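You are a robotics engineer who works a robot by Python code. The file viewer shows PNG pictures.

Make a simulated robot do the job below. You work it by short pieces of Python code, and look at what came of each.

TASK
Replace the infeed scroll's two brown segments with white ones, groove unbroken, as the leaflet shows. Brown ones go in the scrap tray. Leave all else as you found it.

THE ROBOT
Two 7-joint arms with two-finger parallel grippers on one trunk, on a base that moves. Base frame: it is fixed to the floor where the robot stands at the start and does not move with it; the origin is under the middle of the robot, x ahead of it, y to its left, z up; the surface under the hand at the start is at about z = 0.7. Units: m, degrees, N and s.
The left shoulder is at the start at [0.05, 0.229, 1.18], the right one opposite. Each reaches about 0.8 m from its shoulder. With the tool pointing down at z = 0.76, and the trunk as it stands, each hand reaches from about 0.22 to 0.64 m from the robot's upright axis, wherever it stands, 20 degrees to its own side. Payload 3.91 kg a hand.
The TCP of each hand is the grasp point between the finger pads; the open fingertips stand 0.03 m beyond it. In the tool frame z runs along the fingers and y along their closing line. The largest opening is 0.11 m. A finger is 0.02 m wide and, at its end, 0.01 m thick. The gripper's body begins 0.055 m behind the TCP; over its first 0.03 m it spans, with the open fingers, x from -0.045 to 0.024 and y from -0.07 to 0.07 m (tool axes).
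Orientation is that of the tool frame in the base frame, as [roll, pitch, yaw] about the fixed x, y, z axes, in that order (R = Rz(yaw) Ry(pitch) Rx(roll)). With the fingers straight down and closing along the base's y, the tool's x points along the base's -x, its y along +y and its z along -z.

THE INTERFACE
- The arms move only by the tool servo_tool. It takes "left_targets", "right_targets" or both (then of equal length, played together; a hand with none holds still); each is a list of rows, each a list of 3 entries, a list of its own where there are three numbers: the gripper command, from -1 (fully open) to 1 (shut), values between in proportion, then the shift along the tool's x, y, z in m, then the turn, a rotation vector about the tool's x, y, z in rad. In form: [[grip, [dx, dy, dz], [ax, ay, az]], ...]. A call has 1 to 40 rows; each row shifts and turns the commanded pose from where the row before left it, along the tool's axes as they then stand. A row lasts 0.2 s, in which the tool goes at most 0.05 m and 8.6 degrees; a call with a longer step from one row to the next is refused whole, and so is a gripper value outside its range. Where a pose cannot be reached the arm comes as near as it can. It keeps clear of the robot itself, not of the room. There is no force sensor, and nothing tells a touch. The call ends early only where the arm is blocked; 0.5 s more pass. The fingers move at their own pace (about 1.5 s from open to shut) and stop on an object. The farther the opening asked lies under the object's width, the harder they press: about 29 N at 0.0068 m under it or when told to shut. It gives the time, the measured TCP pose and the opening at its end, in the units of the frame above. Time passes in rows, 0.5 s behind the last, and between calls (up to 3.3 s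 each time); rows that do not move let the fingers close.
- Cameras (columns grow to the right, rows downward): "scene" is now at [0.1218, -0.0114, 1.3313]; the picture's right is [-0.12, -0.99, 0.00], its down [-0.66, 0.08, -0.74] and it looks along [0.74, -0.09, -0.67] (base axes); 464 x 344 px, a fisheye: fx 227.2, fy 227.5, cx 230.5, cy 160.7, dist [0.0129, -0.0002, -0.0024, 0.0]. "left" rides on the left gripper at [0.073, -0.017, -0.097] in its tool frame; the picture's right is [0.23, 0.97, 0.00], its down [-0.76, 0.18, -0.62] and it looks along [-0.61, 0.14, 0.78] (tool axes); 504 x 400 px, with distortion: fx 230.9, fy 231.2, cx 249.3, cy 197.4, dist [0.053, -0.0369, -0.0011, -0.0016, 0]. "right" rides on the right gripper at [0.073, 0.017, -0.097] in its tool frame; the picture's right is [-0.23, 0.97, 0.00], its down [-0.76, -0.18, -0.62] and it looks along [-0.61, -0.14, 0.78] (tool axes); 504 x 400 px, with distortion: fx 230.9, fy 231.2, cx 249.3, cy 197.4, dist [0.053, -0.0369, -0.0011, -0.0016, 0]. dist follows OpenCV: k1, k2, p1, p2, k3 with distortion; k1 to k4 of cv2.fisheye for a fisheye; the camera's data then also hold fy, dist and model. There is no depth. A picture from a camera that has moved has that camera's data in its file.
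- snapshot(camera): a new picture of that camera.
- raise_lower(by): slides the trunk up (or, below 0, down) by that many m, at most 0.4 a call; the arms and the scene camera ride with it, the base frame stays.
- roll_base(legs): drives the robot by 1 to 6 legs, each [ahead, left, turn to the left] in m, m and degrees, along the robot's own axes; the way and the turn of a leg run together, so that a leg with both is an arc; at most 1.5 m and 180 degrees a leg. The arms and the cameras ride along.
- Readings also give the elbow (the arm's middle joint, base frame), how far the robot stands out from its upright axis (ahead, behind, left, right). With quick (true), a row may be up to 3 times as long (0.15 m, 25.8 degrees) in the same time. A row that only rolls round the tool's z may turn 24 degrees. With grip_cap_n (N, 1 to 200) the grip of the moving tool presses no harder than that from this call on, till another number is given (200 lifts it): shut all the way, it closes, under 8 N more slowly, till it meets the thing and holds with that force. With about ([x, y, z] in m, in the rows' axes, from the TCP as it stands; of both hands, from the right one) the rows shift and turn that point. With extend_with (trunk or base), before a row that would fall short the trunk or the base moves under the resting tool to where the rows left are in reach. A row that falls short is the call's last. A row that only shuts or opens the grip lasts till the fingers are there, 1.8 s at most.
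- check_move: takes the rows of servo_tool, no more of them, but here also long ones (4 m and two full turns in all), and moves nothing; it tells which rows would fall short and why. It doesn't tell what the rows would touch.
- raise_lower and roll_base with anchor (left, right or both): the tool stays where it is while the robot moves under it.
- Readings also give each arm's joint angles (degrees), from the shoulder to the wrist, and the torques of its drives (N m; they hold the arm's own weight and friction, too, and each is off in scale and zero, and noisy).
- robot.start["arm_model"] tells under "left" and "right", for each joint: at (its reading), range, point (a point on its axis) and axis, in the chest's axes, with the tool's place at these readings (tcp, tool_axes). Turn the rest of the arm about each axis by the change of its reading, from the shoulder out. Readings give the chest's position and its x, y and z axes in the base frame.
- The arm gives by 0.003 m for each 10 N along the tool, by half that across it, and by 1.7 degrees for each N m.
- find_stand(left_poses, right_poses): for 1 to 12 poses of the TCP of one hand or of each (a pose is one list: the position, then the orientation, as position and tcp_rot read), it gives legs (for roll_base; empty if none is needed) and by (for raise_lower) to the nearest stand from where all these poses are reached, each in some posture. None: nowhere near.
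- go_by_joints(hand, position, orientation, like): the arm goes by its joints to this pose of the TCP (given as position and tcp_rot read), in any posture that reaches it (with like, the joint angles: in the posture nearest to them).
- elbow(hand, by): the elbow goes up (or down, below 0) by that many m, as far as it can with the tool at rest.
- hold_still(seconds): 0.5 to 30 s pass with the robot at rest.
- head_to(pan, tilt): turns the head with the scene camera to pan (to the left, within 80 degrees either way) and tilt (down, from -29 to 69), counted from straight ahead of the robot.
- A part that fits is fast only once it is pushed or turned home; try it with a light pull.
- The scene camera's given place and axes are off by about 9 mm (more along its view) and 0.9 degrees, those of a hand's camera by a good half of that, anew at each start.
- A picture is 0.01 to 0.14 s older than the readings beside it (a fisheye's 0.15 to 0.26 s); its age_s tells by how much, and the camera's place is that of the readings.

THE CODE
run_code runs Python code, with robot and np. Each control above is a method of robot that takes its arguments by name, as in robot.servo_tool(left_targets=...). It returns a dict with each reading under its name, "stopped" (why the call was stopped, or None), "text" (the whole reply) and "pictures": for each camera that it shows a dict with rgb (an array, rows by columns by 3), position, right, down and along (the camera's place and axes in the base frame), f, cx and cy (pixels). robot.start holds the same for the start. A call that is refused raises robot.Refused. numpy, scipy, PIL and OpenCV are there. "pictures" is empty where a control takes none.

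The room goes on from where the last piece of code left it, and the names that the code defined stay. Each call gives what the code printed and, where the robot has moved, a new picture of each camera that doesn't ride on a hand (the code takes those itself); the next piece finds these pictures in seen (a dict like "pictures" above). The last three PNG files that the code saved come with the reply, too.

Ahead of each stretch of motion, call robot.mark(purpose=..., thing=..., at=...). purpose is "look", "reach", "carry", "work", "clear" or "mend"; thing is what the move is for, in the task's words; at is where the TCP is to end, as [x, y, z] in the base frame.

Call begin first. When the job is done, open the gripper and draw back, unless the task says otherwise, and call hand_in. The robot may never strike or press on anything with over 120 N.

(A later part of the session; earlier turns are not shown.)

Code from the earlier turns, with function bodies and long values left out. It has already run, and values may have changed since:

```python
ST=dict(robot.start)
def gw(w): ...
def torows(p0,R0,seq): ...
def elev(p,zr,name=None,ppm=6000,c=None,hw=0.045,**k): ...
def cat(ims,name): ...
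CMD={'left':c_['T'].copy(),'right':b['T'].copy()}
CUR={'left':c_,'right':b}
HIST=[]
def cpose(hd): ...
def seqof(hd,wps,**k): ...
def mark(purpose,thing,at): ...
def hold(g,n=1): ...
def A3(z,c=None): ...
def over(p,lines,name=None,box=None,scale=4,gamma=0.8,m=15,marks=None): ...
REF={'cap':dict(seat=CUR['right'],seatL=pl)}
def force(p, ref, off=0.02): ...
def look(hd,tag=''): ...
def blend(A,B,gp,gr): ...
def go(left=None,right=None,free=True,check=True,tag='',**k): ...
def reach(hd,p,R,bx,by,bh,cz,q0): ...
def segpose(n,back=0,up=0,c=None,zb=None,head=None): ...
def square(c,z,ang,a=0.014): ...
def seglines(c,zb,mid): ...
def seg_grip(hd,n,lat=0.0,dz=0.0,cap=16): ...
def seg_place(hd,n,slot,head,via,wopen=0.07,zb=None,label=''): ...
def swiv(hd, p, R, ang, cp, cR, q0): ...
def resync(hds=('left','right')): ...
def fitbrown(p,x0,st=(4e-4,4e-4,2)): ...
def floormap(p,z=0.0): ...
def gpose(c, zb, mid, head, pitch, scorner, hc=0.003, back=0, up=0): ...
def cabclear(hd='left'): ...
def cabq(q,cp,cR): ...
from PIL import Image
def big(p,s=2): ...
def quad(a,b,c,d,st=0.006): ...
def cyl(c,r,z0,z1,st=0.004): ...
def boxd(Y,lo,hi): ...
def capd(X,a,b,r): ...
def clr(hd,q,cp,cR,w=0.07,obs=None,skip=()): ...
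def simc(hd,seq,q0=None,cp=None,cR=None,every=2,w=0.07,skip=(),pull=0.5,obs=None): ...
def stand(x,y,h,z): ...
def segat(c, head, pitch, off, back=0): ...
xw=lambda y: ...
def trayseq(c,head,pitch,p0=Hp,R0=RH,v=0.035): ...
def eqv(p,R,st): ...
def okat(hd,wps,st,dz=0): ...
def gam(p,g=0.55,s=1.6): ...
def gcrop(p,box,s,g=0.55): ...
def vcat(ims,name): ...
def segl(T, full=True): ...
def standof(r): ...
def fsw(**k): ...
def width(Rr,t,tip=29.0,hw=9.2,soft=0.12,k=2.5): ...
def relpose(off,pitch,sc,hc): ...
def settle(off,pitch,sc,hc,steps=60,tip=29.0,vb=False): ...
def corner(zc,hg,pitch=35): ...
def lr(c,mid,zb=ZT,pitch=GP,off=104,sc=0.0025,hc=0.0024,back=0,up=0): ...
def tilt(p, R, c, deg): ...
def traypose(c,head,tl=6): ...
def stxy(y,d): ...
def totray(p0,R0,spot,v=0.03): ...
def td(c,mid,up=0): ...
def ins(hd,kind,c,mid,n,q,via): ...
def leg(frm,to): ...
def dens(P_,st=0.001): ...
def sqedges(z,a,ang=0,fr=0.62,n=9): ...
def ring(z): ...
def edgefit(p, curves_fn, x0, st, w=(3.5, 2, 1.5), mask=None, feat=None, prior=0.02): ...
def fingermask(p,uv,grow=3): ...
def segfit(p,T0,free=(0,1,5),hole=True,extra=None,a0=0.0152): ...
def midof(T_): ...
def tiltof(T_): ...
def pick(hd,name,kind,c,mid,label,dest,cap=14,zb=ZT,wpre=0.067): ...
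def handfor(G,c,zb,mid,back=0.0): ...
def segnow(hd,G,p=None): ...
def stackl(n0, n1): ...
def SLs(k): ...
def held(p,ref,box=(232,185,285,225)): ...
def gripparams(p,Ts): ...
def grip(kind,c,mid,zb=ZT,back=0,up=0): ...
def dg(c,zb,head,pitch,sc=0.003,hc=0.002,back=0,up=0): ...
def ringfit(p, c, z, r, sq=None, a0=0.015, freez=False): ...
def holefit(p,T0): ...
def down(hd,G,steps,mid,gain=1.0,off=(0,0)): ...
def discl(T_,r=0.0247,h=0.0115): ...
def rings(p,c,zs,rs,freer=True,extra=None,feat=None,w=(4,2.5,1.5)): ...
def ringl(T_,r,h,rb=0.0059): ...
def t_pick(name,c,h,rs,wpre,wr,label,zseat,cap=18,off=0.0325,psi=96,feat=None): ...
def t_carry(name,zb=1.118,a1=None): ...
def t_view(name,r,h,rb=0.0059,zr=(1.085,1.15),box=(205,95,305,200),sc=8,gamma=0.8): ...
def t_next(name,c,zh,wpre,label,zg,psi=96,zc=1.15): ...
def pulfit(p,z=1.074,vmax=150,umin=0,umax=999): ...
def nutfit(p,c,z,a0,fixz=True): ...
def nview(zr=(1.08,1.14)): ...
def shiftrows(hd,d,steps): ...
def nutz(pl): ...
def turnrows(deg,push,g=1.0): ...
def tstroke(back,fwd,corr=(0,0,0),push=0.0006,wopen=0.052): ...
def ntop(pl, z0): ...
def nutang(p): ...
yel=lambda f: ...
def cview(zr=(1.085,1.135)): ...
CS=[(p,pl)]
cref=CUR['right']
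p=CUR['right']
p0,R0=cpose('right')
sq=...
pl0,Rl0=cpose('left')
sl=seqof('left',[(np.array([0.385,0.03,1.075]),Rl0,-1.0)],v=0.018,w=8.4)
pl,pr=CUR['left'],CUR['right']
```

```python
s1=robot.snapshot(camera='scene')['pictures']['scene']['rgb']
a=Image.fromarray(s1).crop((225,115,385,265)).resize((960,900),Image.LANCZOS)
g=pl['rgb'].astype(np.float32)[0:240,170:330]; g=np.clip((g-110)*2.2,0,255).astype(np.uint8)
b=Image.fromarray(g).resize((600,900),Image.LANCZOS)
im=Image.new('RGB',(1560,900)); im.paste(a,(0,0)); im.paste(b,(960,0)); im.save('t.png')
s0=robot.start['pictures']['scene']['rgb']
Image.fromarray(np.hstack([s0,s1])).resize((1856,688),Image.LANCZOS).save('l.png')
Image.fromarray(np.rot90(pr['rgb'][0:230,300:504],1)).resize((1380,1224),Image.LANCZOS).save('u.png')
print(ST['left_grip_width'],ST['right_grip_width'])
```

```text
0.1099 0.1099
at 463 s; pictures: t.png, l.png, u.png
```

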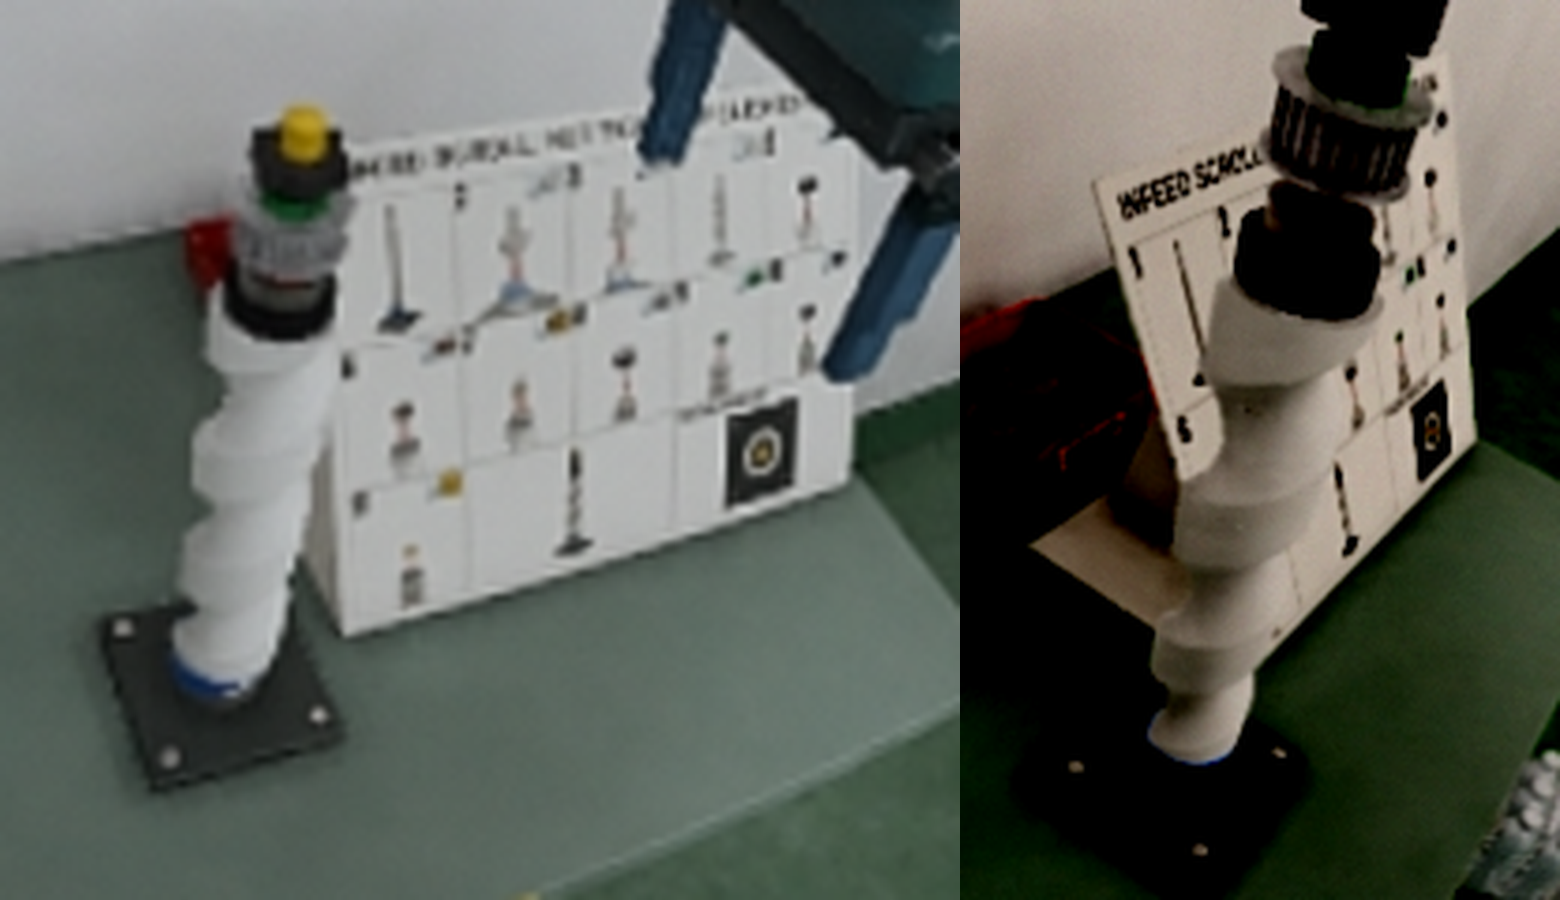

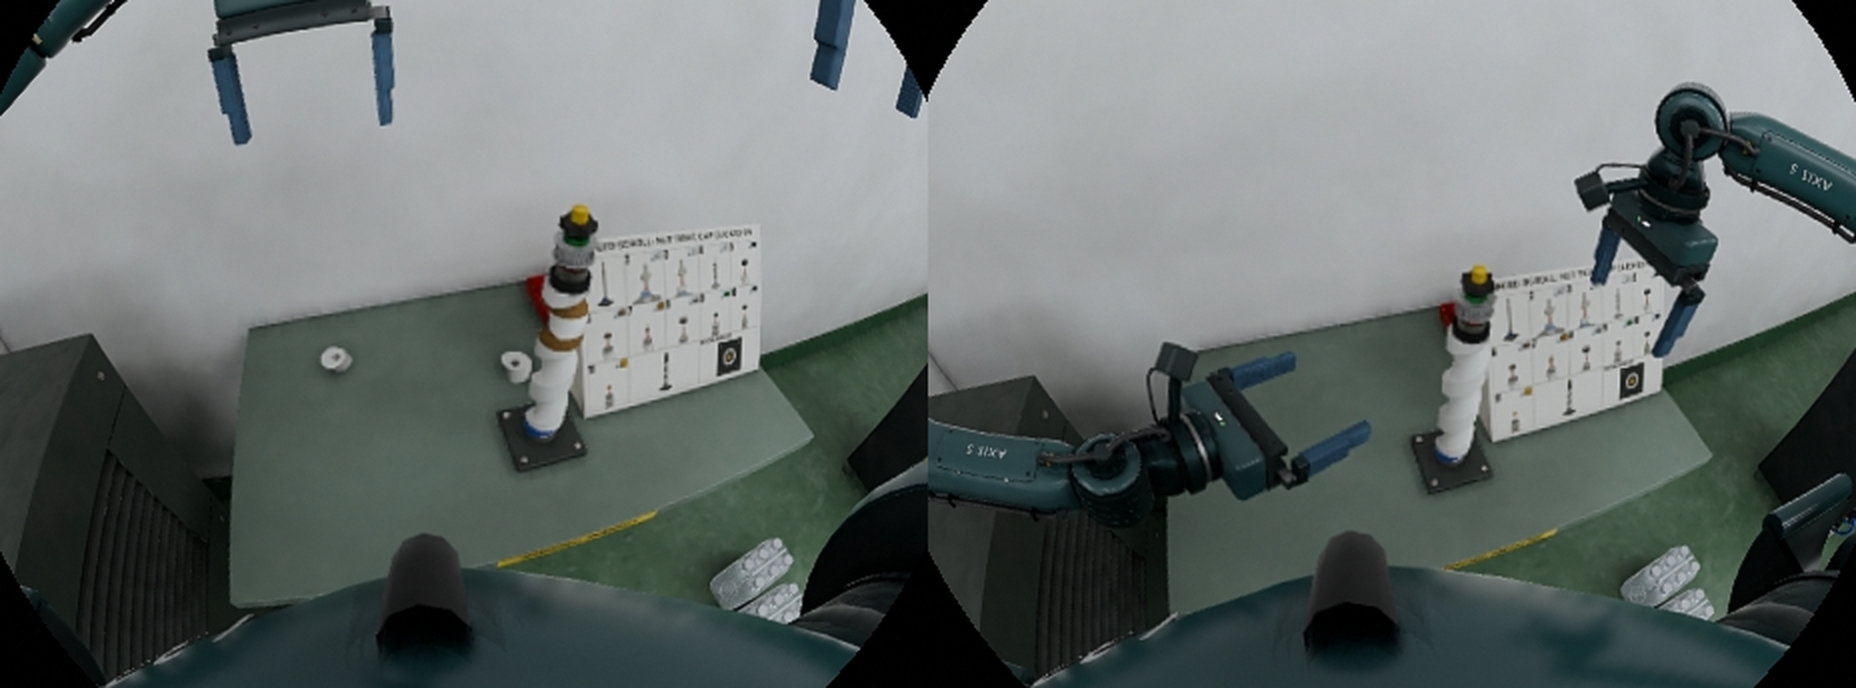

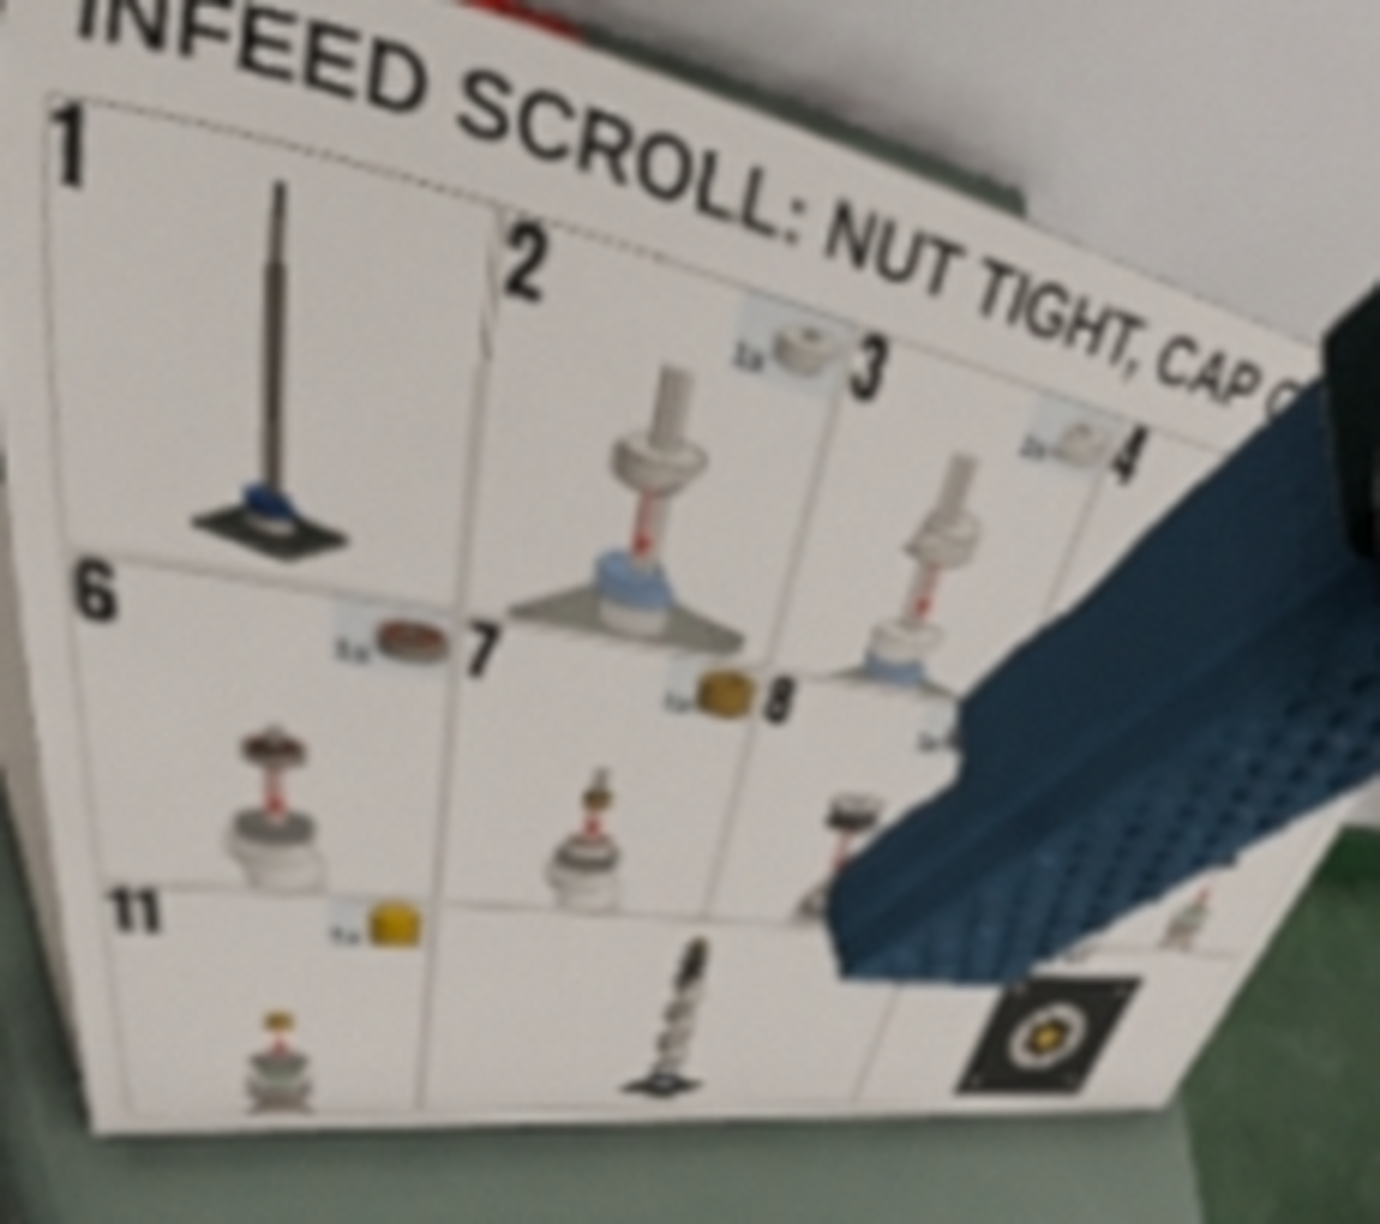

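Request:
hand_in()

```text
Handed in.
```

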